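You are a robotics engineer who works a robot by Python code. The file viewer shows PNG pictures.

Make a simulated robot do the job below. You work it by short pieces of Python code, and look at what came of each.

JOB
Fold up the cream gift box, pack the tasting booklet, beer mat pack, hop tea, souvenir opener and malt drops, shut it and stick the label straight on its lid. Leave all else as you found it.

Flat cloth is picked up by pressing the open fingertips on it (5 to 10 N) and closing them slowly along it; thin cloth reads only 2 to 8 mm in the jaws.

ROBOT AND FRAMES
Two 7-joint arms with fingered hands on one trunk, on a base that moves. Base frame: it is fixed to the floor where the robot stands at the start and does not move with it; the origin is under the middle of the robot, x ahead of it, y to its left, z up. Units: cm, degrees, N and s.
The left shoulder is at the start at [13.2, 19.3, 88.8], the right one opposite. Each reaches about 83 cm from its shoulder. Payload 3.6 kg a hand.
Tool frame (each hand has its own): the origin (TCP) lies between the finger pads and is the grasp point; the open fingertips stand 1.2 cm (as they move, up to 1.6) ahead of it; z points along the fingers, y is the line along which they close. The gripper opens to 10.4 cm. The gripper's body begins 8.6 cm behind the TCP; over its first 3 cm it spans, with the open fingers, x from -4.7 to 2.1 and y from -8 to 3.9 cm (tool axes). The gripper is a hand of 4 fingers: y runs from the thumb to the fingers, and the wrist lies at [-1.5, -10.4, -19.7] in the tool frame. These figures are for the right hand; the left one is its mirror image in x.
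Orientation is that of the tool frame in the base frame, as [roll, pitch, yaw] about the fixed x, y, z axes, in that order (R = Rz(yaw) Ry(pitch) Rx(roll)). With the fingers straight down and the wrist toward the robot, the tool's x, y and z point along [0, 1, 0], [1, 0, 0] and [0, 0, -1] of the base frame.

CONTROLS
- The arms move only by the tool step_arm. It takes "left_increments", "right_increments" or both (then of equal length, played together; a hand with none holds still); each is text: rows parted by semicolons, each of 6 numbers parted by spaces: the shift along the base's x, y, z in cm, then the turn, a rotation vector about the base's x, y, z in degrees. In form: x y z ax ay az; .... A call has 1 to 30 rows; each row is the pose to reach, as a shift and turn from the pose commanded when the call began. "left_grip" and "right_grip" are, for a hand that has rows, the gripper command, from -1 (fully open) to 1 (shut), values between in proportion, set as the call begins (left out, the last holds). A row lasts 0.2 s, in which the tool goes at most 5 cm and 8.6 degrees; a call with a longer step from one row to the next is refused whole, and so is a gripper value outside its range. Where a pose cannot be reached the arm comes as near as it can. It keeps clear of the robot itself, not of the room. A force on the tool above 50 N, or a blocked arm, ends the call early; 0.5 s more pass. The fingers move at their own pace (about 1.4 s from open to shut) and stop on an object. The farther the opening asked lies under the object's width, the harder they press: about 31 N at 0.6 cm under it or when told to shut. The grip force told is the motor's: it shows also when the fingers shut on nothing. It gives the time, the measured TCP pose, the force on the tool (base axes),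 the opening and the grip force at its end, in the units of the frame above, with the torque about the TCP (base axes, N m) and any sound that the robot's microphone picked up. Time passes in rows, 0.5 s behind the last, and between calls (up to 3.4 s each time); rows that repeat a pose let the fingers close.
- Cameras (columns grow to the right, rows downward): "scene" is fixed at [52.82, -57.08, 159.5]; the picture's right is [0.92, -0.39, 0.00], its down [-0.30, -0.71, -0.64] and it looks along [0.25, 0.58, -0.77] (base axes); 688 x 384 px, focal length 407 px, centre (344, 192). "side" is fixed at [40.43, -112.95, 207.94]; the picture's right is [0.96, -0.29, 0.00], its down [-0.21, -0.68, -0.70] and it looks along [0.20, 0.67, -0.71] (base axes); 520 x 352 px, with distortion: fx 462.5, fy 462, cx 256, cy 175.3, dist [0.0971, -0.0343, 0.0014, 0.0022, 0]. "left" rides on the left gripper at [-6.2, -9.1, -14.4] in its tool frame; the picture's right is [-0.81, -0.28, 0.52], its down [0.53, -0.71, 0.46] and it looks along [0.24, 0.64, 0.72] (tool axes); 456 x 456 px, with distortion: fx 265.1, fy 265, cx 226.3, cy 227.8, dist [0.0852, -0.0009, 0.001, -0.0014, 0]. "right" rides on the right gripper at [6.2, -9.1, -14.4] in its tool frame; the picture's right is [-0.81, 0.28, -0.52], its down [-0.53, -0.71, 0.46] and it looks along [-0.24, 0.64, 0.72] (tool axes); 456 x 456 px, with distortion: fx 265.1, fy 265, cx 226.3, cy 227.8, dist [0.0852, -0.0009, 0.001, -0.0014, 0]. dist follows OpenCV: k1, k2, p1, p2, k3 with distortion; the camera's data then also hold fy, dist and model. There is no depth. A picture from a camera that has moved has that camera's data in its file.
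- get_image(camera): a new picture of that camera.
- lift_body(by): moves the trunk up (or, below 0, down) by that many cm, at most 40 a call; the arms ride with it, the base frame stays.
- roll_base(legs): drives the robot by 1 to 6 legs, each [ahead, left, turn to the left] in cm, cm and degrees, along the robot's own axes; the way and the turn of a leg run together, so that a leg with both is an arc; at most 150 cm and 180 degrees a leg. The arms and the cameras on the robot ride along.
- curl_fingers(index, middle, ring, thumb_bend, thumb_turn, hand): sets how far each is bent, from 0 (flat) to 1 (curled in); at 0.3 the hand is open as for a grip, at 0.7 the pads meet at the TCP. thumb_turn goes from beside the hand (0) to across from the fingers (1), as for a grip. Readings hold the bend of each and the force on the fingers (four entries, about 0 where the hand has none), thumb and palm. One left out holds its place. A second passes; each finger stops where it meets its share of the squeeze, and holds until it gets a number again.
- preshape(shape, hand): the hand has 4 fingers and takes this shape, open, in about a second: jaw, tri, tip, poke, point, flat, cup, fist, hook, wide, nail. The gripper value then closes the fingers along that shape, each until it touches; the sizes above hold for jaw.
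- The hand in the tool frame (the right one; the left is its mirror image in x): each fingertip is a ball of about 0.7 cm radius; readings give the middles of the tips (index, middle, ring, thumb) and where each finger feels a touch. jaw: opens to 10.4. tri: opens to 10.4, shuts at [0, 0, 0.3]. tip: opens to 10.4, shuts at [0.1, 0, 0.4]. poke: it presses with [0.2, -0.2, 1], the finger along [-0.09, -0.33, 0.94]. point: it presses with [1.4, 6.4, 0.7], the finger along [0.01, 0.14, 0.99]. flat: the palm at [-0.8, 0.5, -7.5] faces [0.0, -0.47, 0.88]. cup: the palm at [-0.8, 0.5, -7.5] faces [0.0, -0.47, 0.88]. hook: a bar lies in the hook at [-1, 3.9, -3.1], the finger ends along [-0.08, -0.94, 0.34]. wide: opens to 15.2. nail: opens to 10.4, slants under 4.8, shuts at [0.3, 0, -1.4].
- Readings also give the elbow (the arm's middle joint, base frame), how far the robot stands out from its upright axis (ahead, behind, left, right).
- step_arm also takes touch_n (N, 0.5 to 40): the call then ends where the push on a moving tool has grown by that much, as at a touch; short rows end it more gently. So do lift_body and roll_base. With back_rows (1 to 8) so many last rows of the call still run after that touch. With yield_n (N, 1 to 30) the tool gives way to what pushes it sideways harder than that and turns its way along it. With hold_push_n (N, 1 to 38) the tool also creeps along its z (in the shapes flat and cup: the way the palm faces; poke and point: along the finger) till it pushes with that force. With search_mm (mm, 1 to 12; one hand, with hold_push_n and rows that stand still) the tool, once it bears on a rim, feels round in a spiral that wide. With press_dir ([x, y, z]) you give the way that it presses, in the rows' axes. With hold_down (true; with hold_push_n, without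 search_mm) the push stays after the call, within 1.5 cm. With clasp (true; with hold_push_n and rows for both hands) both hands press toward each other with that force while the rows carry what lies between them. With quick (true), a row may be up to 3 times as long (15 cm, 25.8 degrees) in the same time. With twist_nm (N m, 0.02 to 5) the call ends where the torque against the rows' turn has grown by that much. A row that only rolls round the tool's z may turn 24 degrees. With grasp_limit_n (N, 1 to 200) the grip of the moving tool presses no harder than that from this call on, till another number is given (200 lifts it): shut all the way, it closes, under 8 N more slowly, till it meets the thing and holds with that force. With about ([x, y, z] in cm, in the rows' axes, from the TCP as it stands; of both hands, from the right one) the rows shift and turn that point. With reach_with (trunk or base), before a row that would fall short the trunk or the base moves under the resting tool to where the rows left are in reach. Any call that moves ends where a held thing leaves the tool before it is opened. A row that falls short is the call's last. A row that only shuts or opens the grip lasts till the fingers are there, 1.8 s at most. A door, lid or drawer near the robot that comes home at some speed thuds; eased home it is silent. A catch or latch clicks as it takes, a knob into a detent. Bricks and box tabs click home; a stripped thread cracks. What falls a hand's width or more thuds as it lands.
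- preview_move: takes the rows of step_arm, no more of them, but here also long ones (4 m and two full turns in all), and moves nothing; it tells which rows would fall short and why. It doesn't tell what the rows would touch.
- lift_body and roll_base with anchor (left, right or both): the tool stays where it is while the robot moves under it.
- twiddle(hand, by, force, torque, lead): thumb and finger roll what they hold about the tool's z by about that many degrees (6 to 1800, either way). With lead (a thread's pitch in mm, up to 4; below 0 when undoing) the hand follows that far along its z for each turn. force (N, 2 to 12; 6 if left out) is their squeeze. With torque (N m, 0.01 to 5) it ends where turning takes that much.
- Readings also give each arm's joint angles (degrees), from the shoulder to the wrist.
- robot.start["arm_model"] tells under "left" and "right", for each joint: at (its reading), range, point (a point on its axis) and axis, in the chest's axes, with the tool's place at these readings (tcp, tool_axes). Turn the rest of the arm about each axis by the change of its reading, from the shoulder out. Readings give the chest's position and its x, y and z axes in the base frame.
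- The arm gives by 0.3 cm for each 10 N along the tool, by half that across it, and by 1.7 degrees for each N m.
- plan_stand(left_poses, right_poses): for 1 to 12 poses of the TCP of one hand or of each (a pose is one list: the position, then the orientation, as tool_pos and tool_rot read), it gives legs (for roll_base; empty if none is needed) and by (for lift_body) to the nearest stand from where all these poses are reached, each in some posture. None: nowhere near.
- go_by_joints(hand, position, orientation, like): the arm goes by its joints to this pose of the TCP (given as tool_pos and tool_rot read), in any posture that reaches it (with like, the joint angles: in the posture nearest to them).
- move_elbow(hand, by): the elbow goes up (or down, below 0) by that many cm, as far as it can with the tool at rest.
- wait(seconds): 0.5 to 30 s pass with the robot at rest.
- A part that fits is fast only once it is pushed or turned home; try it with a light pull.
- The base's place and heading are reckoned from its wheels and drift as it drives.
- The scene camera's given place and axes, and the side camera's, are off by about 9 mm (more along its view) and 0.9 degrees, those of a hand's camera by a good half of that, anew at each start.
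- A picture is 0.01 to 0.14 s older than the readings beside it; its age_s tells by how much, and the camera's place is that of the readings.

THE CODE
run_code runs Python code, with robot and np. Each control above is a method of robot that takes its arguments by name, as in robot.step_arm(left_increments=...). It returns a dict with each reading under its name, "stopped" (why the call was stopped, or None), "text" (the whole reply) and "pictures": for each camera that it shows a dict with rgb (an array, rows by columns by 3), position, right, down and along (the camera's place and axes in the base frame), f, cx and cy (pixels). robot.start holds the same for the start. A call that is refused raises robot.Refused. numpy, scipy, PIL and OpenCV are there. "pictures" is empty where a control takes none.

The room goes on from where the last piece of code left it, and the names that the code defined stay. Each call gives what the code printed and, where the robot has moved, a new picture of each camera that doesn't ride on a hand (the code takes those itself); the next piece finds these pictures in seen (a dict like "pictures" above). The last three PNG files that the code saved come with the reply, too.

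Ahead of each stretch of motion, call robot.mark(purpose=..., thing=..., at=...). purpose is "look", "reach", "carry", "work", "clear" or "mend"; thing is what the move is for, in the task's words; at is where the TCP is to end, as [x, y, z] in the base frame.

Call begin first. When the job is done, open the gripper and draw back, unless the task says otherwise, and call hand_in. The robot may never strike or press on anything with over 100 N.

Request:
begin()

```text
The code runs in /workdir/runs/start0.
time_s: 0.0
left_tool_pos: [42.1, 20.97, 100.11]
left_tool_rot: [180.0, 0.0, 90.1]
left_force: [0.3, 0.0, -0.7]
left_wrist_torque: [0.04, 0.0, 0.01]
left_gripper_width: 10.35
left_grasp_force: 0.1
left_shape: jaw
left_bend: [0.3, 0.3, 0.3, 0.3, 0.97]
left_finger forces: [0.0, 0.0, 0.0, 0.0, 0.0, 0.0]
left_fingertips: [[-0.58, 5.83, 0.27], [1.06, 5.89, 0.39], [2.87, 6.01, 0.0], [0.05, -5.86, 0.19]]
left_joint angles: [168.9, 56.9, -60.5, 117.2, 102.7, -115.2, 62.8]
left_elbow: [27.75, 43.83, 101.28]
right_tool_pos: [44.83, -18.63, 96.04]
right_tool_rot: [180.0, 0.0, 90.0]
right_force: [-0.4, 0.3, 0.2]
right_wrist_torque: [0.0, 0.01, -0.02]
right_gripper_width: 10.37
right_grasp_force: 0.1
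right_shape: jaw
right_bend: [0.3, 0.3, 0.3, 0.3, 0.97]
right_finger forces: [0.0, 0.0, 0.0, 0.0, 0.0, 0.0]
right_fingertips: [[0.72, 5.78, 0.2], [-1.13, 5.91, 0.45], [-2.8, 5.89, 0.05], [-0.02, -5.91, 0.19]]
right_joint angles: [155.7, 53.3, -53.6, 122.0, 95.2, -115.2, 66.9]
right_elbow: [31.53, -42.88, 98.17]
trunk travel left (down, up): [-12.5, 41.1]
robot x, y, heading: [-0.35, -0.02, 0.0]
stands out: [52.4, 29.9, 51.4, 50.3]
chest position: [11.7, 0.09, 90.1]
chest axes: [[0.722, 0.0, -0.6919], [0.0, 1.0, 0.0], [0.6919, 0.0, 0.722]]
at 0 s; pictures: scene, side
```

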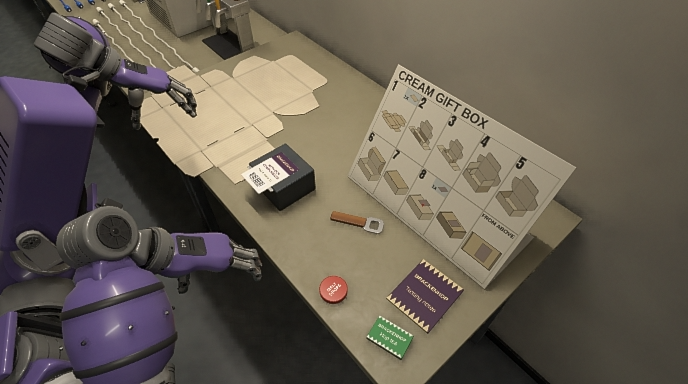

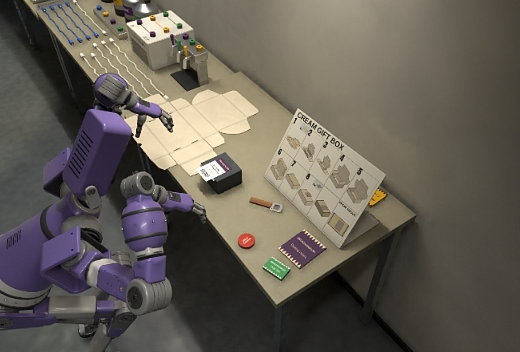

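```python
import cv2, os
from PIL import Image
print(robot.start.keys())
print(robot.start['arm_model'])
def save(p,name,scale=1,crop=None):
    im=p['rgb'] if isinstance(p,dict) else p
    if crop: im=im[crop[1]:crop[3],crop[0]:crop[2]]
    im=cv2.resize(im,None,fx=scale,fy=scale,interpolation=cv2.INTER_CUBIC)
    Image.fromarray(im).save(name)
S=robot.start['pictures']
for k,v in S.items(): print(k,{a:b for a,b in v.items() if a!='rgb'})
save(S['scene'],'a.png',5,(340,55,590,300))
L=robot.get_image(camera='left'); R=robot.get_image(camera='right')
print(L.keys(), L['text'])
save(L['pictures']['left'],'l.png',2); save(R['pictures']['right'],'r.png',2)
```

```text
dict_keys(['stopped', 'text', 'time_s', 'left_tool_pos', 'left_tool_rot', 'left_force', 'left_wrist_torque', 'left_gripper_width', 'left_grasp_force', 'left_shape', 'left_bend', 'left_finger forces', 'left_fingertips', 'left_joint angles', 'left_elbow', 'right_tool_pos', 'right_tool_rot', 'right_force', 'right_wrist_torque', 'right_gripper_width', 'right_grasp_force', 'right_shape', 'right_bend', 'right_finger forces', 'right_fingertips', 'right_joint angles', 'right_elbow', 'trunk travel left (down, up)', 'robot x, y, heading', 'stands out', 'chest position', 'chest axes', 'pictures', 'arm_model'])
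{'left': {'at': [168.92, 56.94, -60.48, 117.16, 102.65, -115.17, 62.79], 'range': [[-66.0, 170.0], [-23.0, 147.0], [-147.0, 147.0], [2.0, 144.0], [-164.0, 164.0], [-115.0, 115.0], [-172.0, 172.0]], 'point': [[2.0, 12.46, 0.0], [2.0, 19.26, 0.0], [2.98, 27.11, 5.01], [4.27, 44.03, 19.07], [0.83, 38.15, 25.93], [-6.09, 22.39, 35.26], [-0.66, 22.39, 34.38]], 'axis': [[0.0, -1.0, 0.0], [-0.9814, 0.0, 0.1922], [-0.1048, -0.8381, -0.5353], [0.9334, -0.2687, 0.238], [0.3533, 0.8049, -0.4767], [-0.1426, -0.4573, -0.8778], [-0.9871, -0.0001, 0.1604]], 'slides': [False, False, False, False, False, False, False], 'tcp': [15.1, 20.89, 28.24], 'tool_axes': [[-0.0001, 1.0, 0.0], [0.7221, 0.0001, 0.6918], [0.6918, 0.0, -0.7221]]}, 'right': {'at': [155.66, 53.34, -53.63, 122.0, 95.21, -115.17, 66.95], 'range': [[-66.0, 170.0], [-23.0, 147.0], [-147.0, 147.0], [2.0, 144.0], [-164.0, 164.0], [-115.0, 115.0], [-172.0, 172.0]], 'point': [[2.0, -12.46, 0.0], [2.0, -19.26, 0.0], [4.3, -26.77, 5.09], [8.88, -42.89, 19.4], [5.72, -36.45, 25.89], [-1.39, -20.14, 34.07], [4.04, -20.15, 33.19]], 'axis': [[0.0, -1.0, 0.0], [0.9111, 0.0, -0.4121], [0.246, -0.8022, 0.5439], [-0.9297, -0.354, -0.1016], [-0.3628, 0.8328, 0.4181], [0.1476, -0.3916, 0.9082], [0.987, -0.0001, -0.1605]], 'slides': [False, False, False, False, False, False, False], 'tcp': [19.8, -18.65, 27.05], 'tool_axes': [[0.0001, 1.0, 0.0001], [0.7222, -0.0001, 0.6917], [0.6917, 0.0, -0.7222]]}}
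scene {'position': array([ 52.82, -57.08, 159.5 ]), 'right': array([ 0.9188, -0.3948,  0.    ]), 'down': array([-0.3046, -0.7088, -0.6363]), 'along': array([ 0.2512,  0.5846, -0.7714]), 'f': 406.7, 'cx': 344.0, 'cy': 192.0, 'age_s': 0.091}
right {'position': array([ 35.56, -12.57, 110.5 ]), 'right': array([ 0.2752, -0.8106,  0.5169]), 'down': array([-0.7127, -0.5328, -0.4562]), 'along': array([ 0.6452, -0.2429, -0.7243]), 'f': 265.1, 'cx': 226.3, 'cy': 227.8, 'fy': 265.0, 'dist': array([ 0.0852, -0.0009,  0.001 , -0.0014,  0.    ]), 'model': 'radial', 'age_s': 0.031}
left {'position': array([ 33.19,  14.61, 114.56]), 'right': array([-0.2751, -0.8109, -0.5165]), 'down': array([-0.7136,  0.5323, -0.4556]), 'along': array([ 0.6443,  0.2432, -0.7251]), 'f': 265.1, 'cx': 226.3, 'cy': 227.8, 'fy': 265.0, 'dist': array([ 0.0852, -0.0009,  0.001 , -0.0014,  0.    ]), 'model': 'radial', 'age_s': 0.024}
side {'position': array([  40.43, -112.95,  207.94]), 'right': array([ 0.9575, -0.2886,  0.    ]), 'down': array([-0.2053, -0.6812, -0.7028]), 'along': array([ 0.2028,  0.6729, -0.7114]), 'f': 462.5, 'cx': 256.0, 'cy': 175.3, 'fy': 462.0, 'dist': array([ 0.0971, -0.0343,  0.0014,  0.0022,  0.    ]), 'model': 'radial', 'age_s': 0.104}
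dict_keys(['stopped', 'text', 'taken', 'pictures']) taken
at 0 s; pictures: a.png, l.png, r.png
```

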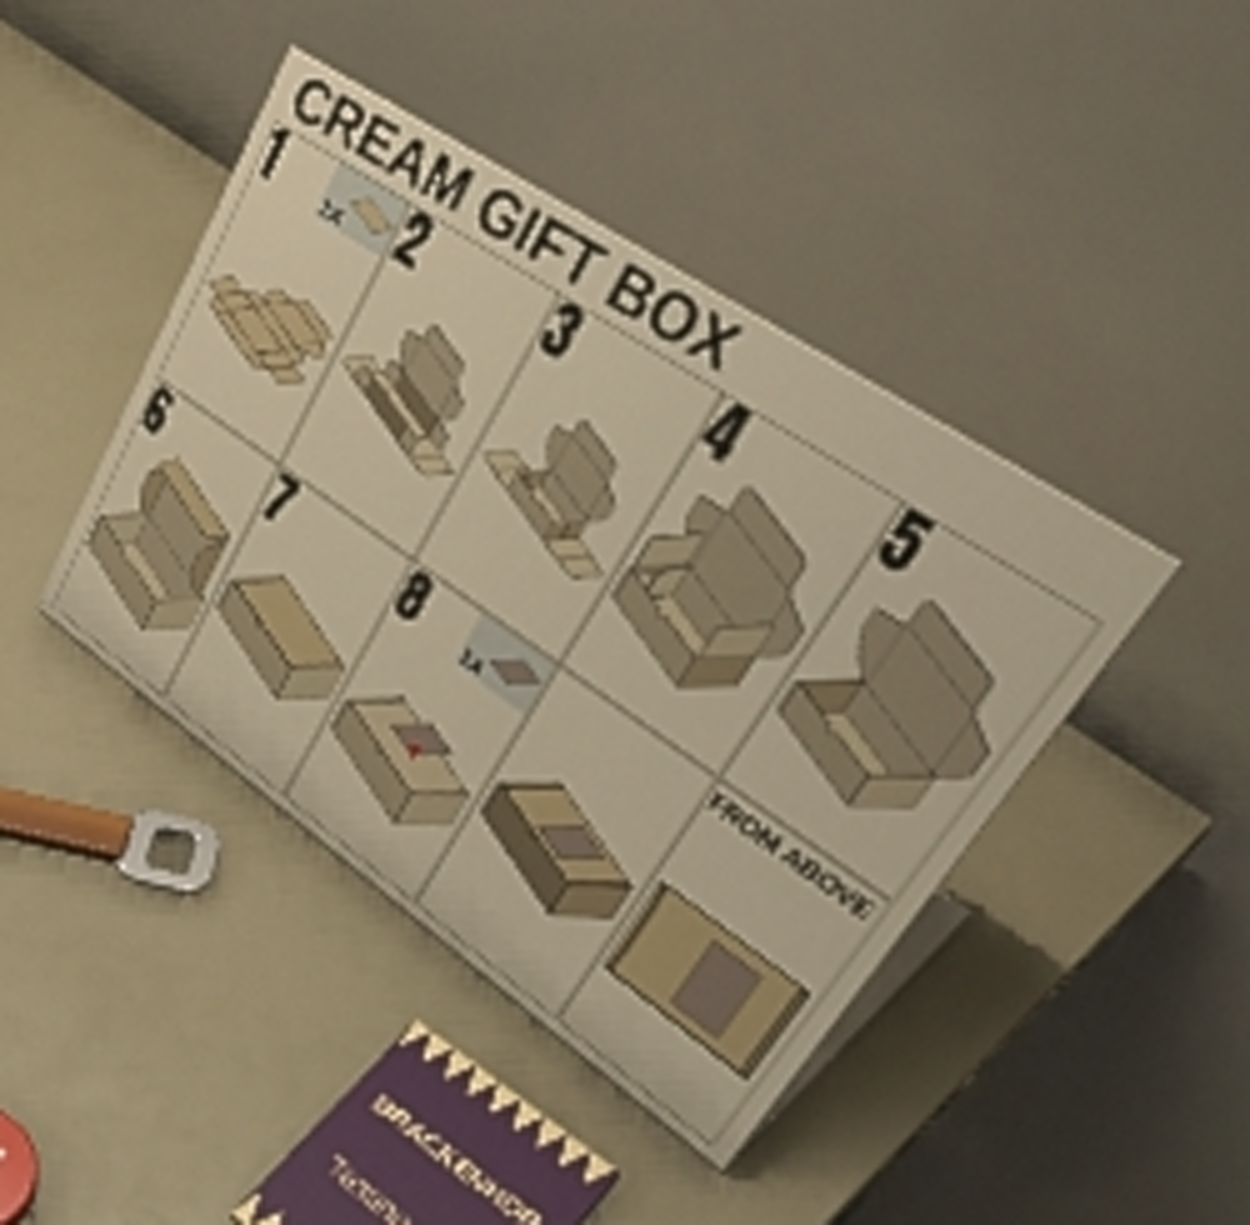

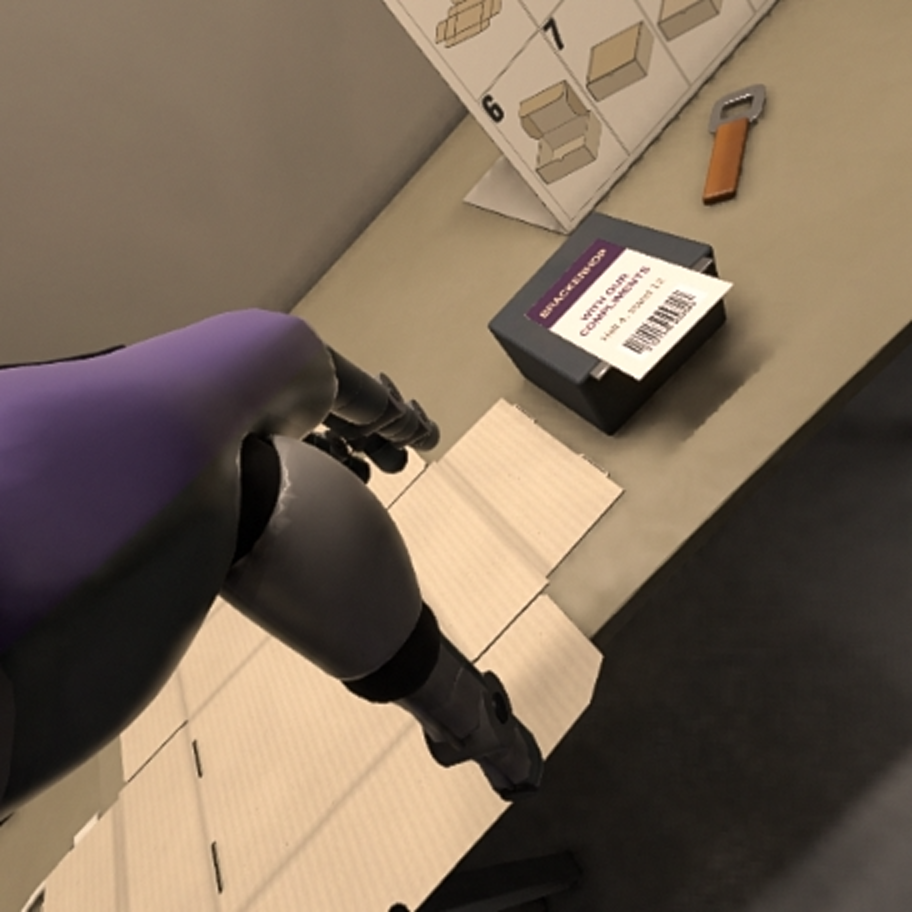

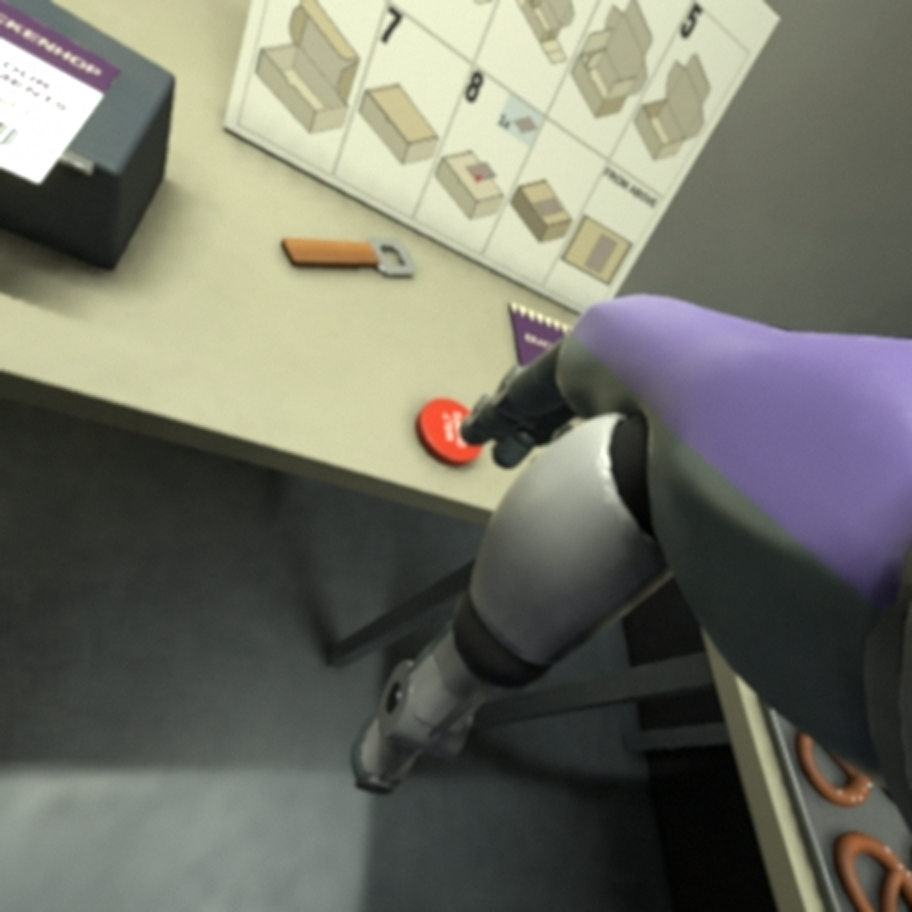

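```python
save(S['scene'],'a.png',5,(120,35,350,215))
save(S['side'],'b.png',6,(250,90,430,310))
save(S['side'],'c.png',6,(100,30,280,210))
```

```text
at 0 s; pictures: a.png, b.png, c.png
```

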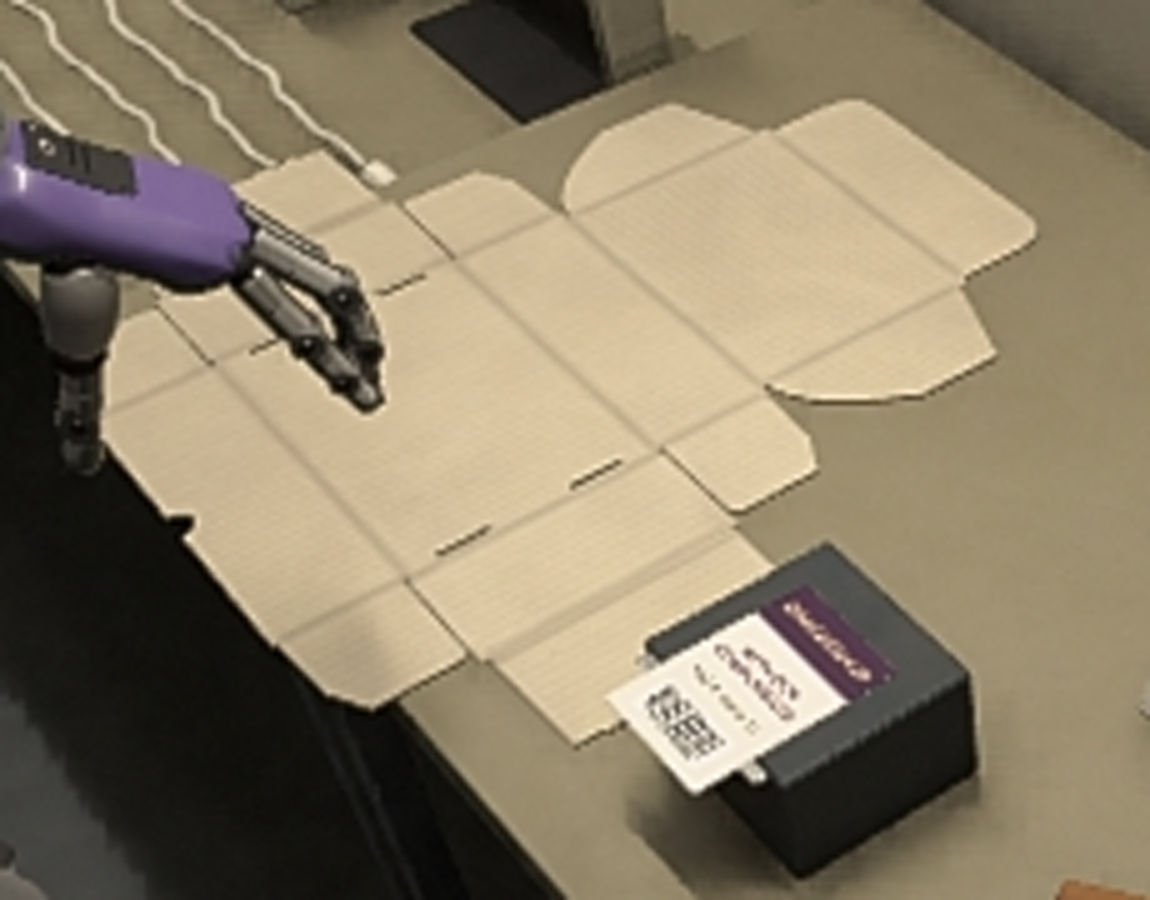

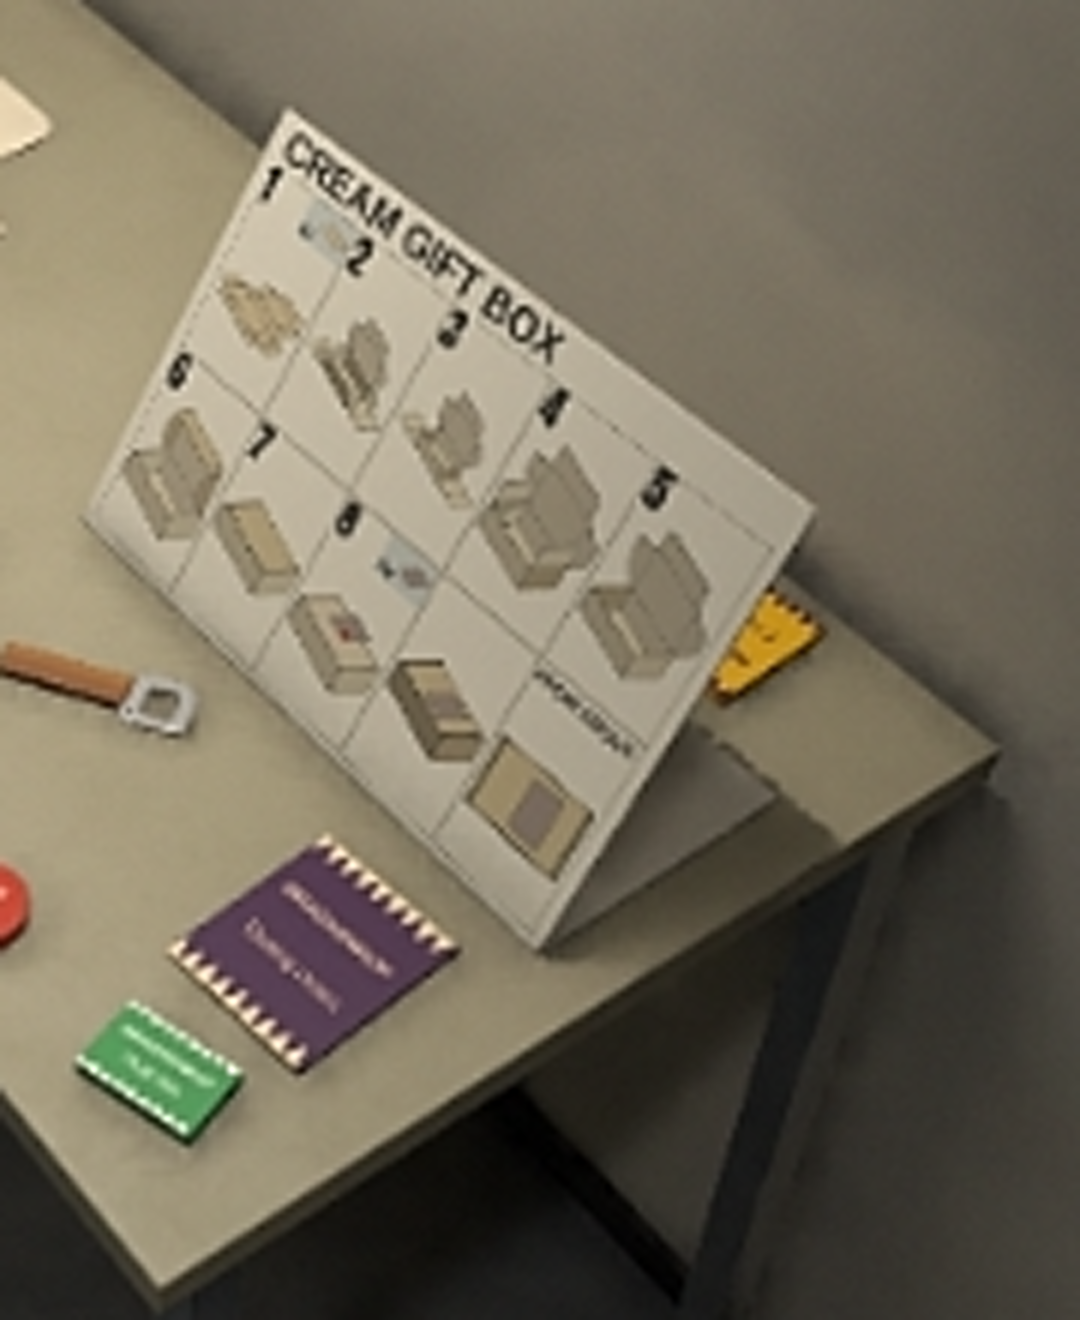

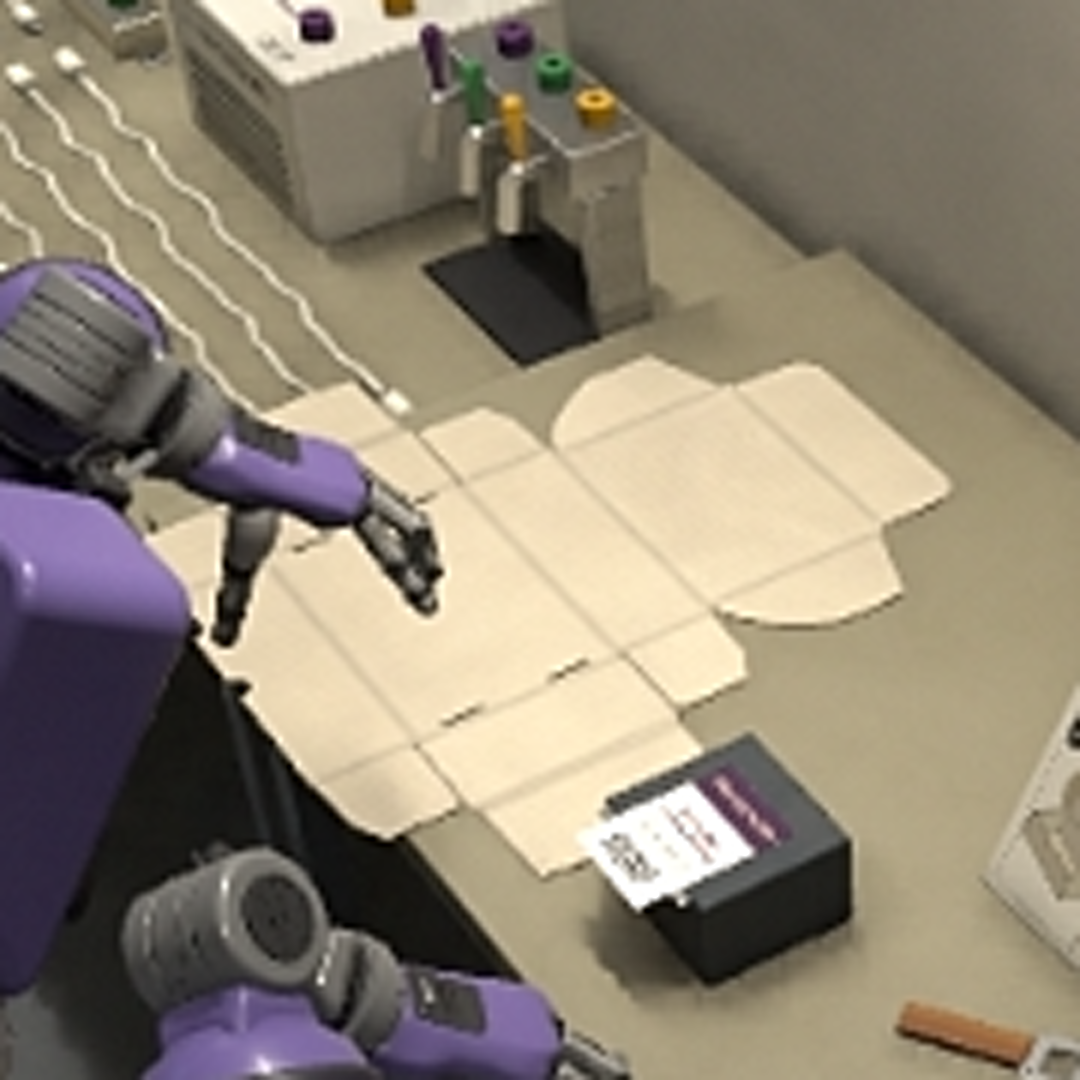

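```python
from scipy.spatial.transform import Rotation as Rot
from scipy.optimize import least_squares
np.set_printoptions(precision=2,suppress=True,linewidth=160)
def KD(p):
    K=np.array([[p['f'],0,p['cx']],[0,p.get('fy',p['f']),p['cy']],[0,0,1.]])
    return K,np.array(p.get('dist',np.zeros(5)),float)
def RC(p):
    M=np.array([p['right'],p['down'],p['along']],float)
    u,s,vt=np.linalg.svd(M); return u@vt
def ray(p,uv):
    K,D=KD(p); n=cv2.undistortPoints(np.array([[uv]],float),K,D)[0,0]
    d=RC(p).T@np.array([n[0],n[1],1.]); return np.array(p['position'],float),d/np.linalg.norm(d)
def onz(p,uv,z):
    o,d=ray(p,uv); return o+d*(z-o[2])/d[2]
def proj(p,X):
    K,D=KD(p); X=np.atleast_2d(np.array(X,float)); Xc=(X-p['position'])@RC(p).T
    return cv2.projectPoints(Xc,np.zeros(3),np.zeros(3),K,D)[0][:,0]
def tri(obs):
    A=np.zeros((3,3));b=np.zeros(3);rs=[]
    for p,uv in obs:
        o,d=ray(p,uv);M=np.eye(3)-np.outer(d,d);A+=M;b+=M@o;rs.append((o,M))
    X=np.linalg.solve(A,b);return X,np.array([np.linalg.norm(M@(X-o)) for o,M in rs])
def unc(uv,scale,o=(0,0)): return ((uv[0]+.5)/scale-.5+o[0],(uv[1]+.5)/scale-.5+o[1])
L0=L['pictures']['left'];R0=R['pictures']['right']
sc=lambda u,v:(S['scene'],unc((u,v),5,(120,35)))
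sd=lambda u,v:(S['side'],unc((u,v),6,(100,30)))
lf=lambda u,v:(L0,unc((u,v),2))
rt=lambda u,v:(R0,unc((u,v),2))
pts={'inner tip front':[sc(575,745),sd(541,877),lf(624,491)],
'front ear corner':[sc(466,658),sd(459,806),lf(543,592)],
'front ear ch':[sc(372,711),sd(390,840),lf(603,657)],
'base FR':[sc(408,580),sd(418,745),lf(476,660)],
'base BR':[sc(660,448),sd(621,652)],
'disp bottom':[sc(800,879),sd(714,984),lf(611,436)],
'disp bottom BR':[sc(978,772),sd(852,915),rt(168,178)],
'disp top BR':[sc(970,672),sd(851,840),lf(597,211),rt(172,78)],
'label FR':[sc(695,795),sd(640,912),lf(733,284),rt(40,183)],
'label FL':[sc(606,694),sd(577,835),lf(640,380)],
'label BL':[sc(808,586),sd(727,767),lf(526,317)],
'label BR':[sc(897,672),sd(793,832),lf(602,240),rt(120,71)],
}
for k,v in pts.items(): print(k,*tri(v))
```

```text
inner tip front [52.84 15.64 80.15] [1.32 0.72 0.61]
front ear corner [49.03 23.93 80.12] [1.3  0.86 0.45]
front ear ch [43.85 22.18 79.97] [1.26 0.62 0.65]
base FR [47.27 30.46 80.32] [1.5  0.77 0.73]
base BR [66.73 65.61 55.31] [1.08 1.08]
disp bottom [63.29 13.21 68.93] [0.53 0.81 1.1 ]
disp bottom BR [71.37  6.32 79.66] [1.19 0.75 0.88]
disp top BR [71.18  6.1  86.96] [1.52 0.58 0.57 0.66]
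label FR [57.14  3.89 87.1 ] [1.34 0.5  0.47 0.47]
label FL [54.88 11.23 87.51] [1.35 0.63 0.73]
label BL [65.68 14.63 87.4 ] [1.44 0.98 0.52]
label BR [67.86  7.3  87.26] [1.51 0.61 0.63 0.57]
at 0 s; pictures: none, as the robot has not moved
```

```python
def ortho(p,z,xr,yr,res=0.1,grid=5,name=None):
    # image up = +x, left = +y
    xs=np.arange(xr[1],xr[0],-res); ys=np.arange(yr[1],yr[0],-res)
    X,Y=np.meshgrid(xs,ys,indexing='ij')
    P=np.stack([X.ravel(),Y.ravel(),np.full(X.size,z)],1)
    im=warp(p,P,X.shape)
    if grid:
        ov=im.copy()
        for x in np.arange(np.ceil(xr[0]/grid)*grid,xr[1],grid):
            r=int(round((xr[1]-x)/res)); cv2.line(ov,(0,r),(im.shape[1],r),(0,255,255),1); cv2.putText(im,'%g'%x,(2,r-2),0,0.45,(255,0,0),1);cv2.putText(ov,'%g'%x,(2,r-2),0,0.45,(255,0,0),1)
        for y in np.arange(np.ceil(yr[0]/grid)*grid,yr[1],grid):
            c=int(round((yr[1]-y)/res)); cv2.line(ov,(c,0),(c,im.shape[0]),(0,255,255),1); cv2.putText(im,'%g'%y,(c+2,12),0,0.45,(255,0,0),1);cv2.putText(ov,'%g'%y,(c+2,12),0,0.45,(255,0,0),1)
        im=cv2.addWeighted(im,0.75,ov,0.25,0)
    if name: Image.fromarray(im).save(name)
    return im
def warp(p,P,shape):
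    K,D=KD(p); Xc=(P-p['position'])@RC(p).T
    bad=Xc[:,2]<1
    x=Xc[:,0]/np.maximum(Xc[:,2],1e-3);y=Xc[:,1]/np.maximum(Xc[:,2],1e-3);r2=x*x+y*y
    bad|=r2>3
    k=1+D[0]*r2+D[1]*r2**2+D[4]*r2**3
    u=K[0,0]*(x*k+2*D[2]*x*y+D[3]*(r2+2*x*x))+K[0,2]; v=K[1,1]*(y*k+D[2]*(r2+2*y*y)+2*D[3]*x*y)+K[1,2]
    u[bad]=-99
    return cv2.remap(p['rgb'],u.reshape(shape).astype('f4'),v.reshape(shape).astype('f4'),cv2.INTER_CUBIC)
ortho(S['scene'],80,(30,125),(-60,85),0.1,name='a.png')
ortho(S['side'],80,(30,125),(-60,85),0.1,name='b.png')
ortho(L0,80,(30,95),(-20,85),0.1,name='c.png');
```

```text
at 0 s; pictures: a.png, b.png, c.png
```

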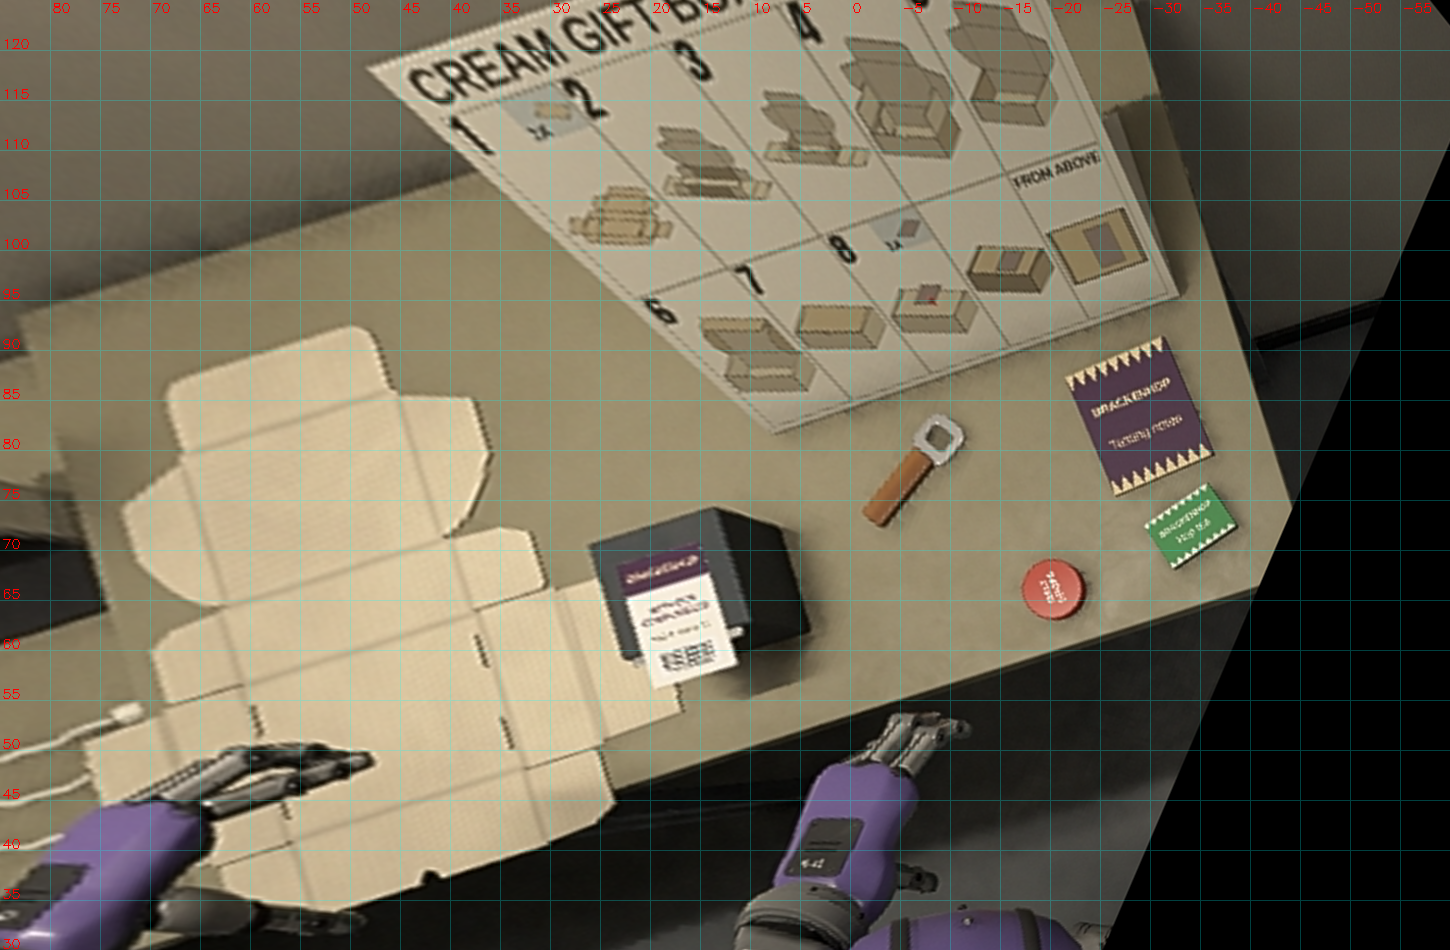

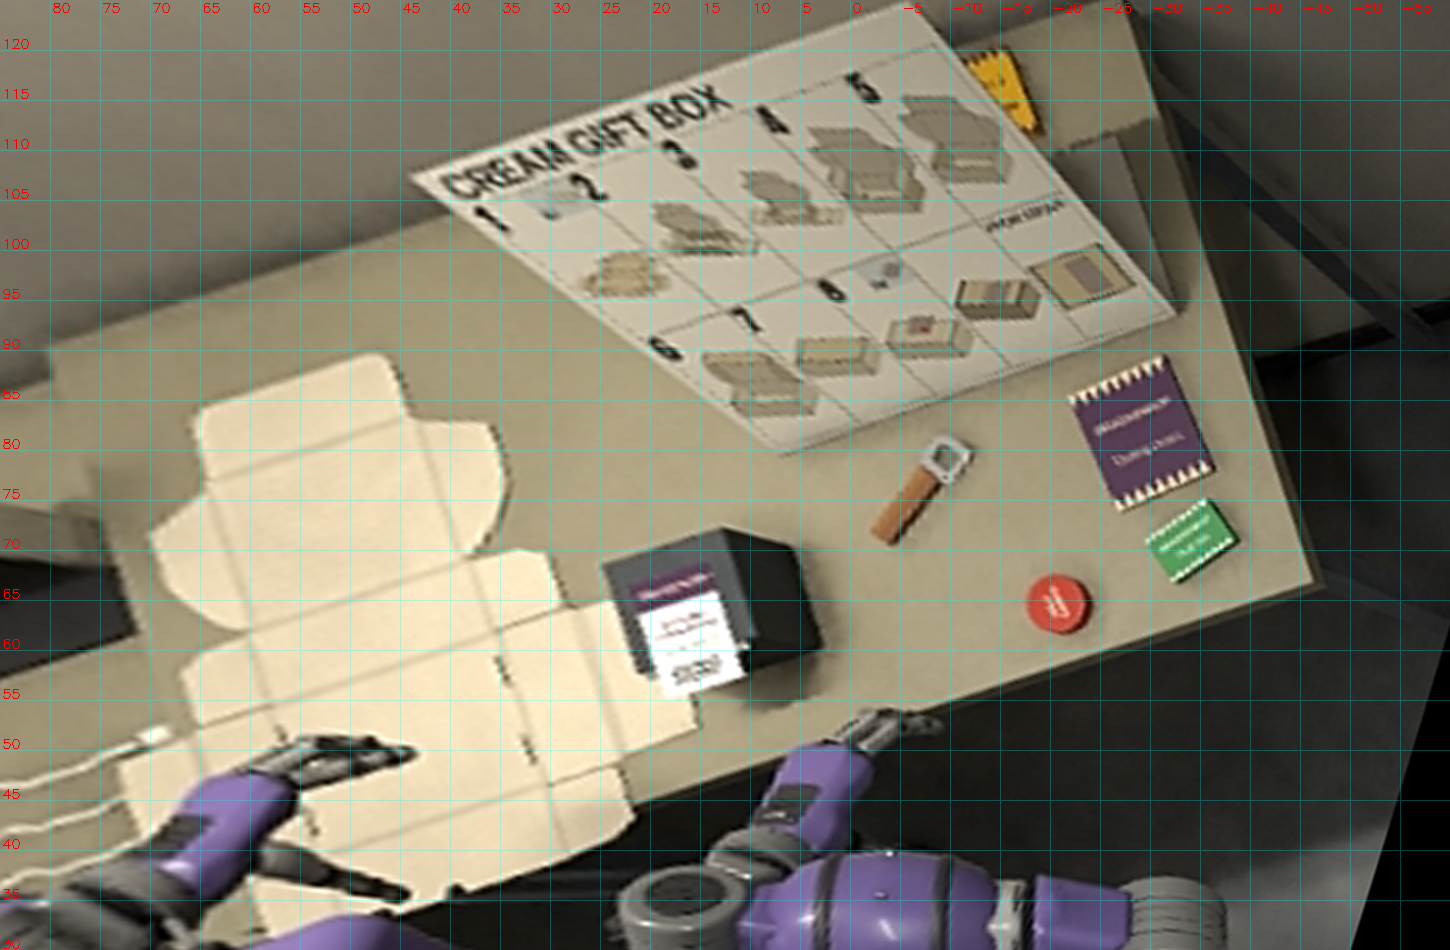

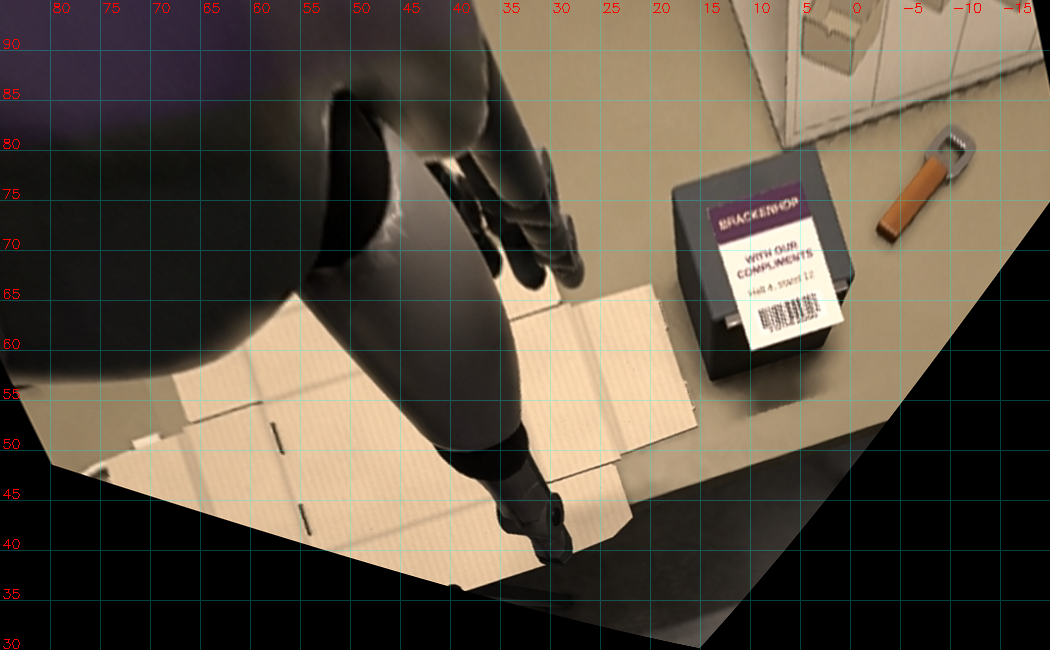

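```python
import time; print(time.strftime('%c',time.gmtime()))
def board(p,c,name,W=1600,H=1200):
    K,D=KD(p)
    cu=cv2.undistortPoints(np.array([c],float),K,D,P=K)[0].astype('f4')
    im=cv2.undistort(p['rgb'],K,D) if D.any() else p['rgb']
    Hm=cv2.getPerspectiveTransform(cu,np.array([[0,0],[W,0],[W,H],[0,H]],'f4'))
    Image.fromarray(cv2.warpPerspective(im,Hm,(W,H),flags=cv2.INTER_LANCZOS4)).save(name)
# average several stills to cut the grain
def avg(cam,n=6):
    ps=[robot.get_image(camera=cam)['pictures'][cam] for i in range(n)]
    p=dict(ps[-1]); p['rgb']=np.mean([q['rgb'].astype(float) for q in ps],0).round().astype('u1'); return p
SC0=avg('scene');SD0=avg('side');L0=avg('left');R0=avg('right')
board(SC0,[unc(q,5,(340,55)) for q in [(291,44),(1183,561),(724,1169),(40,608)]],'a.png')
save(R0,'b.png',5,(100,0,400,170))
save(L0,'c.png',6,(180,0,400,130))
```

```text
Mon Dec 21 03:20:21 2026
Traceback (most recent call last):
  File "code5", line 14, in <module>
    board(SC0,[unc(q,5,(340,55)) for q in [(291,44),(1183,561),(724,1169),(40,608)]],'a.png')
    ~~~~~^^^^^^^^^^^^^^^^^^^^^^^^^^^^^^^^^^^^^^^^^^^^^^^^^^^^^^^^^^^^^^^^^^^^^^^^^^^^^^^^^^^^
  File "code5", line 7, in board
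    Hm=cv2.getPerspectiveTransform(cu,np.array([[0,0],[W,0],[W,H],[0,H]],'f4'))
cv2.error: OpenCV(4.12.0) /io/opencv/modules/imgproc/src/imgwarp.cpp:3565: error: (-215:Assertion failed) src.checkVector(2, CV_32F) == 4 && dst.checkVector(2, CV_32F) == 4 in function 'getPerspectiveTransform'
at 0 s; pictures: none, as the robot has not moved
```

```python
def board(p,c,name,W=1600,H=1200):
    K,D=KD(p)
    cu=cv2.undistortPoints(np.array([c],float),K,D,P=K).reshape(4,2).astype('f4')
    im=cv2.undistort(p['rgb'],K,D) if D.any() else p['rgb']
    Hm=cv2.getPerspectiveTransform(cu,np.array([[0,0],[W,0],[W,H],[0,H]],'f4'))
    Image.fromarray(cv2.warpPerspective(im,Hm,(W,H),flags=cv2.INTER_LANCZOS4)).save(name)
board(SC0,[unc(q,5,(340,55)) for q in [(291,44),(1183,561),(724,1169),(40,608)]],'a.png')
save(R0,'b.png',5,(100,0,400,170))
save(L0,'c.png',6,(180,0,400,130))
```

```text
at 0 s; pictures: a.png, b.png, c.png
```

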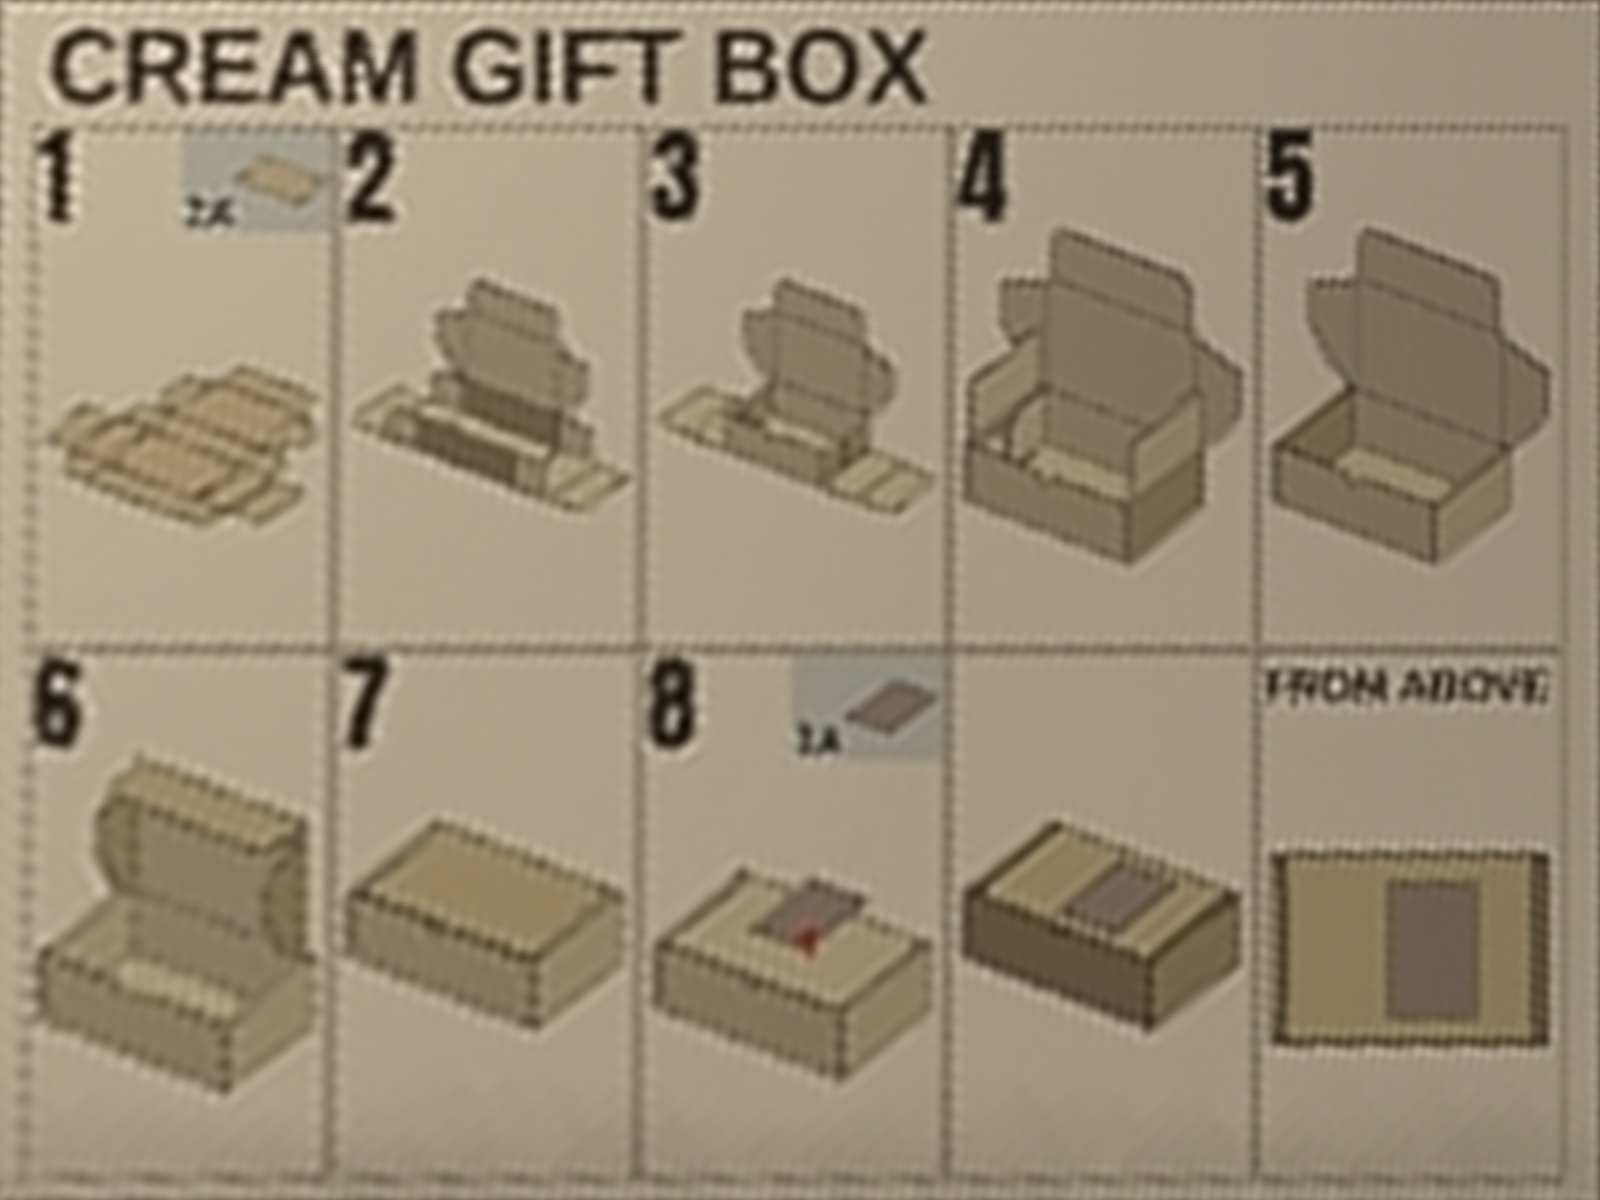

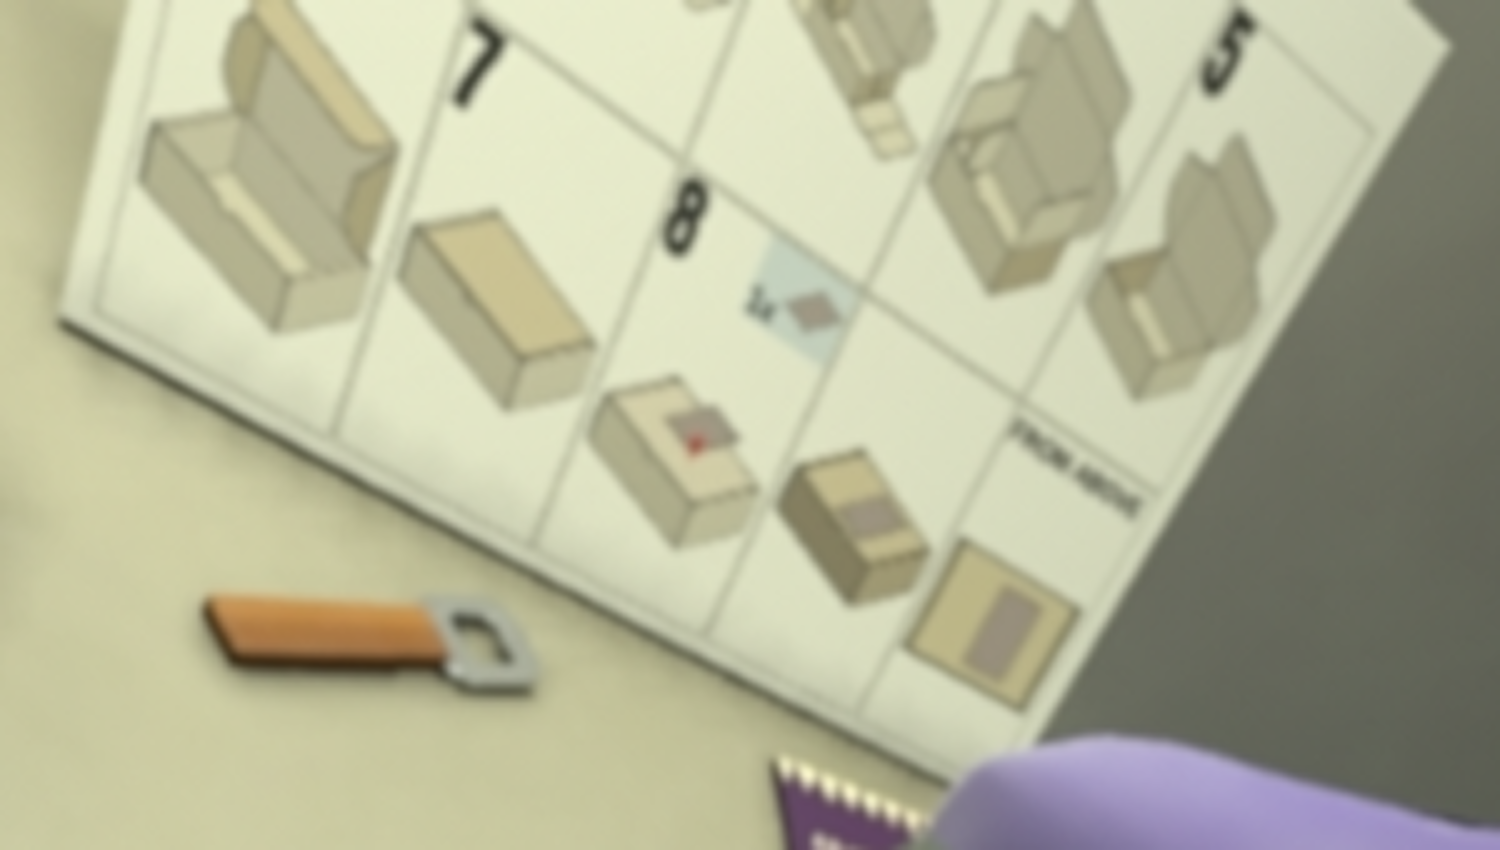

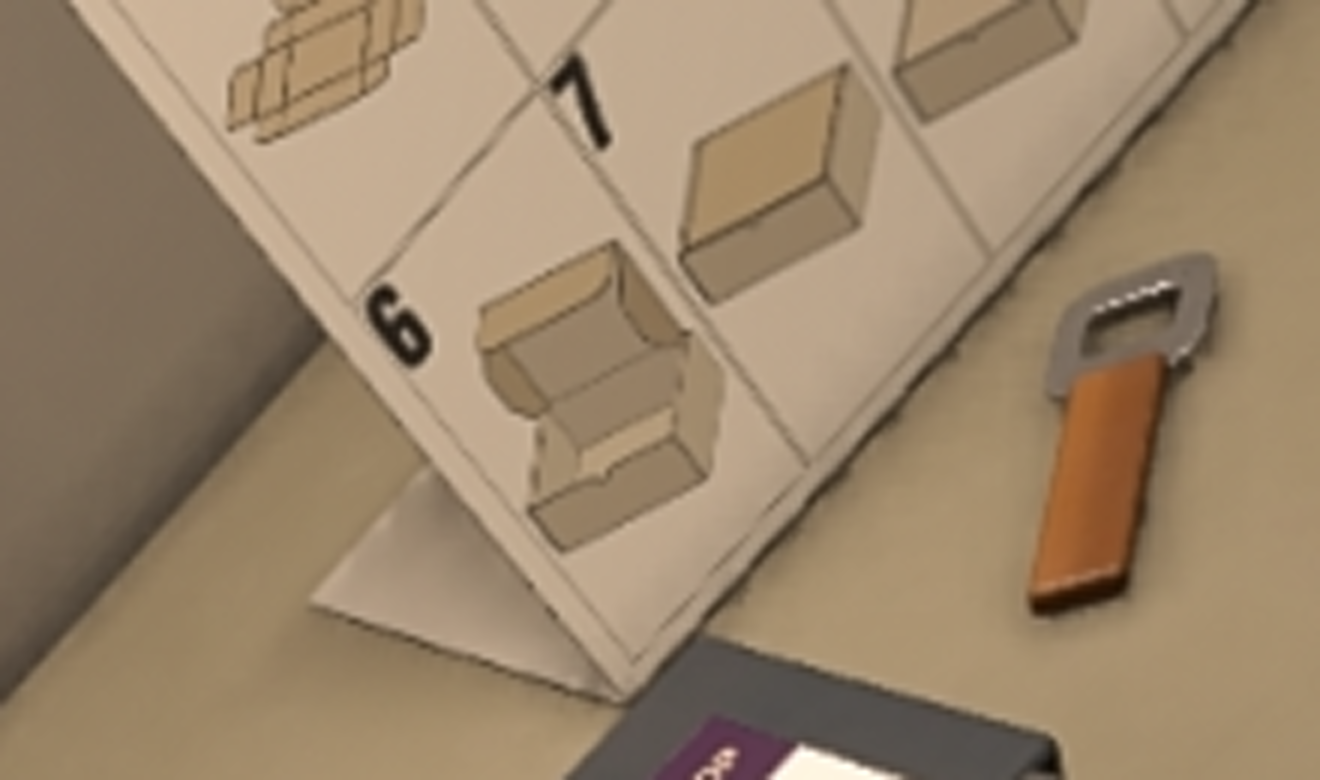

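```python
ortho(SC0,80,(30,95),(10,82),0.06,grid=0,name='a.png')
ortho(SD0,80,(30,95),(10,82),0.06,grid=0,name='b.png')
ortho(L0,80,(30,95),(10,82),0.06,grid=0,name='c.png');
```

```text
at 0 s; pictures: a.png, b.png, c.png
```

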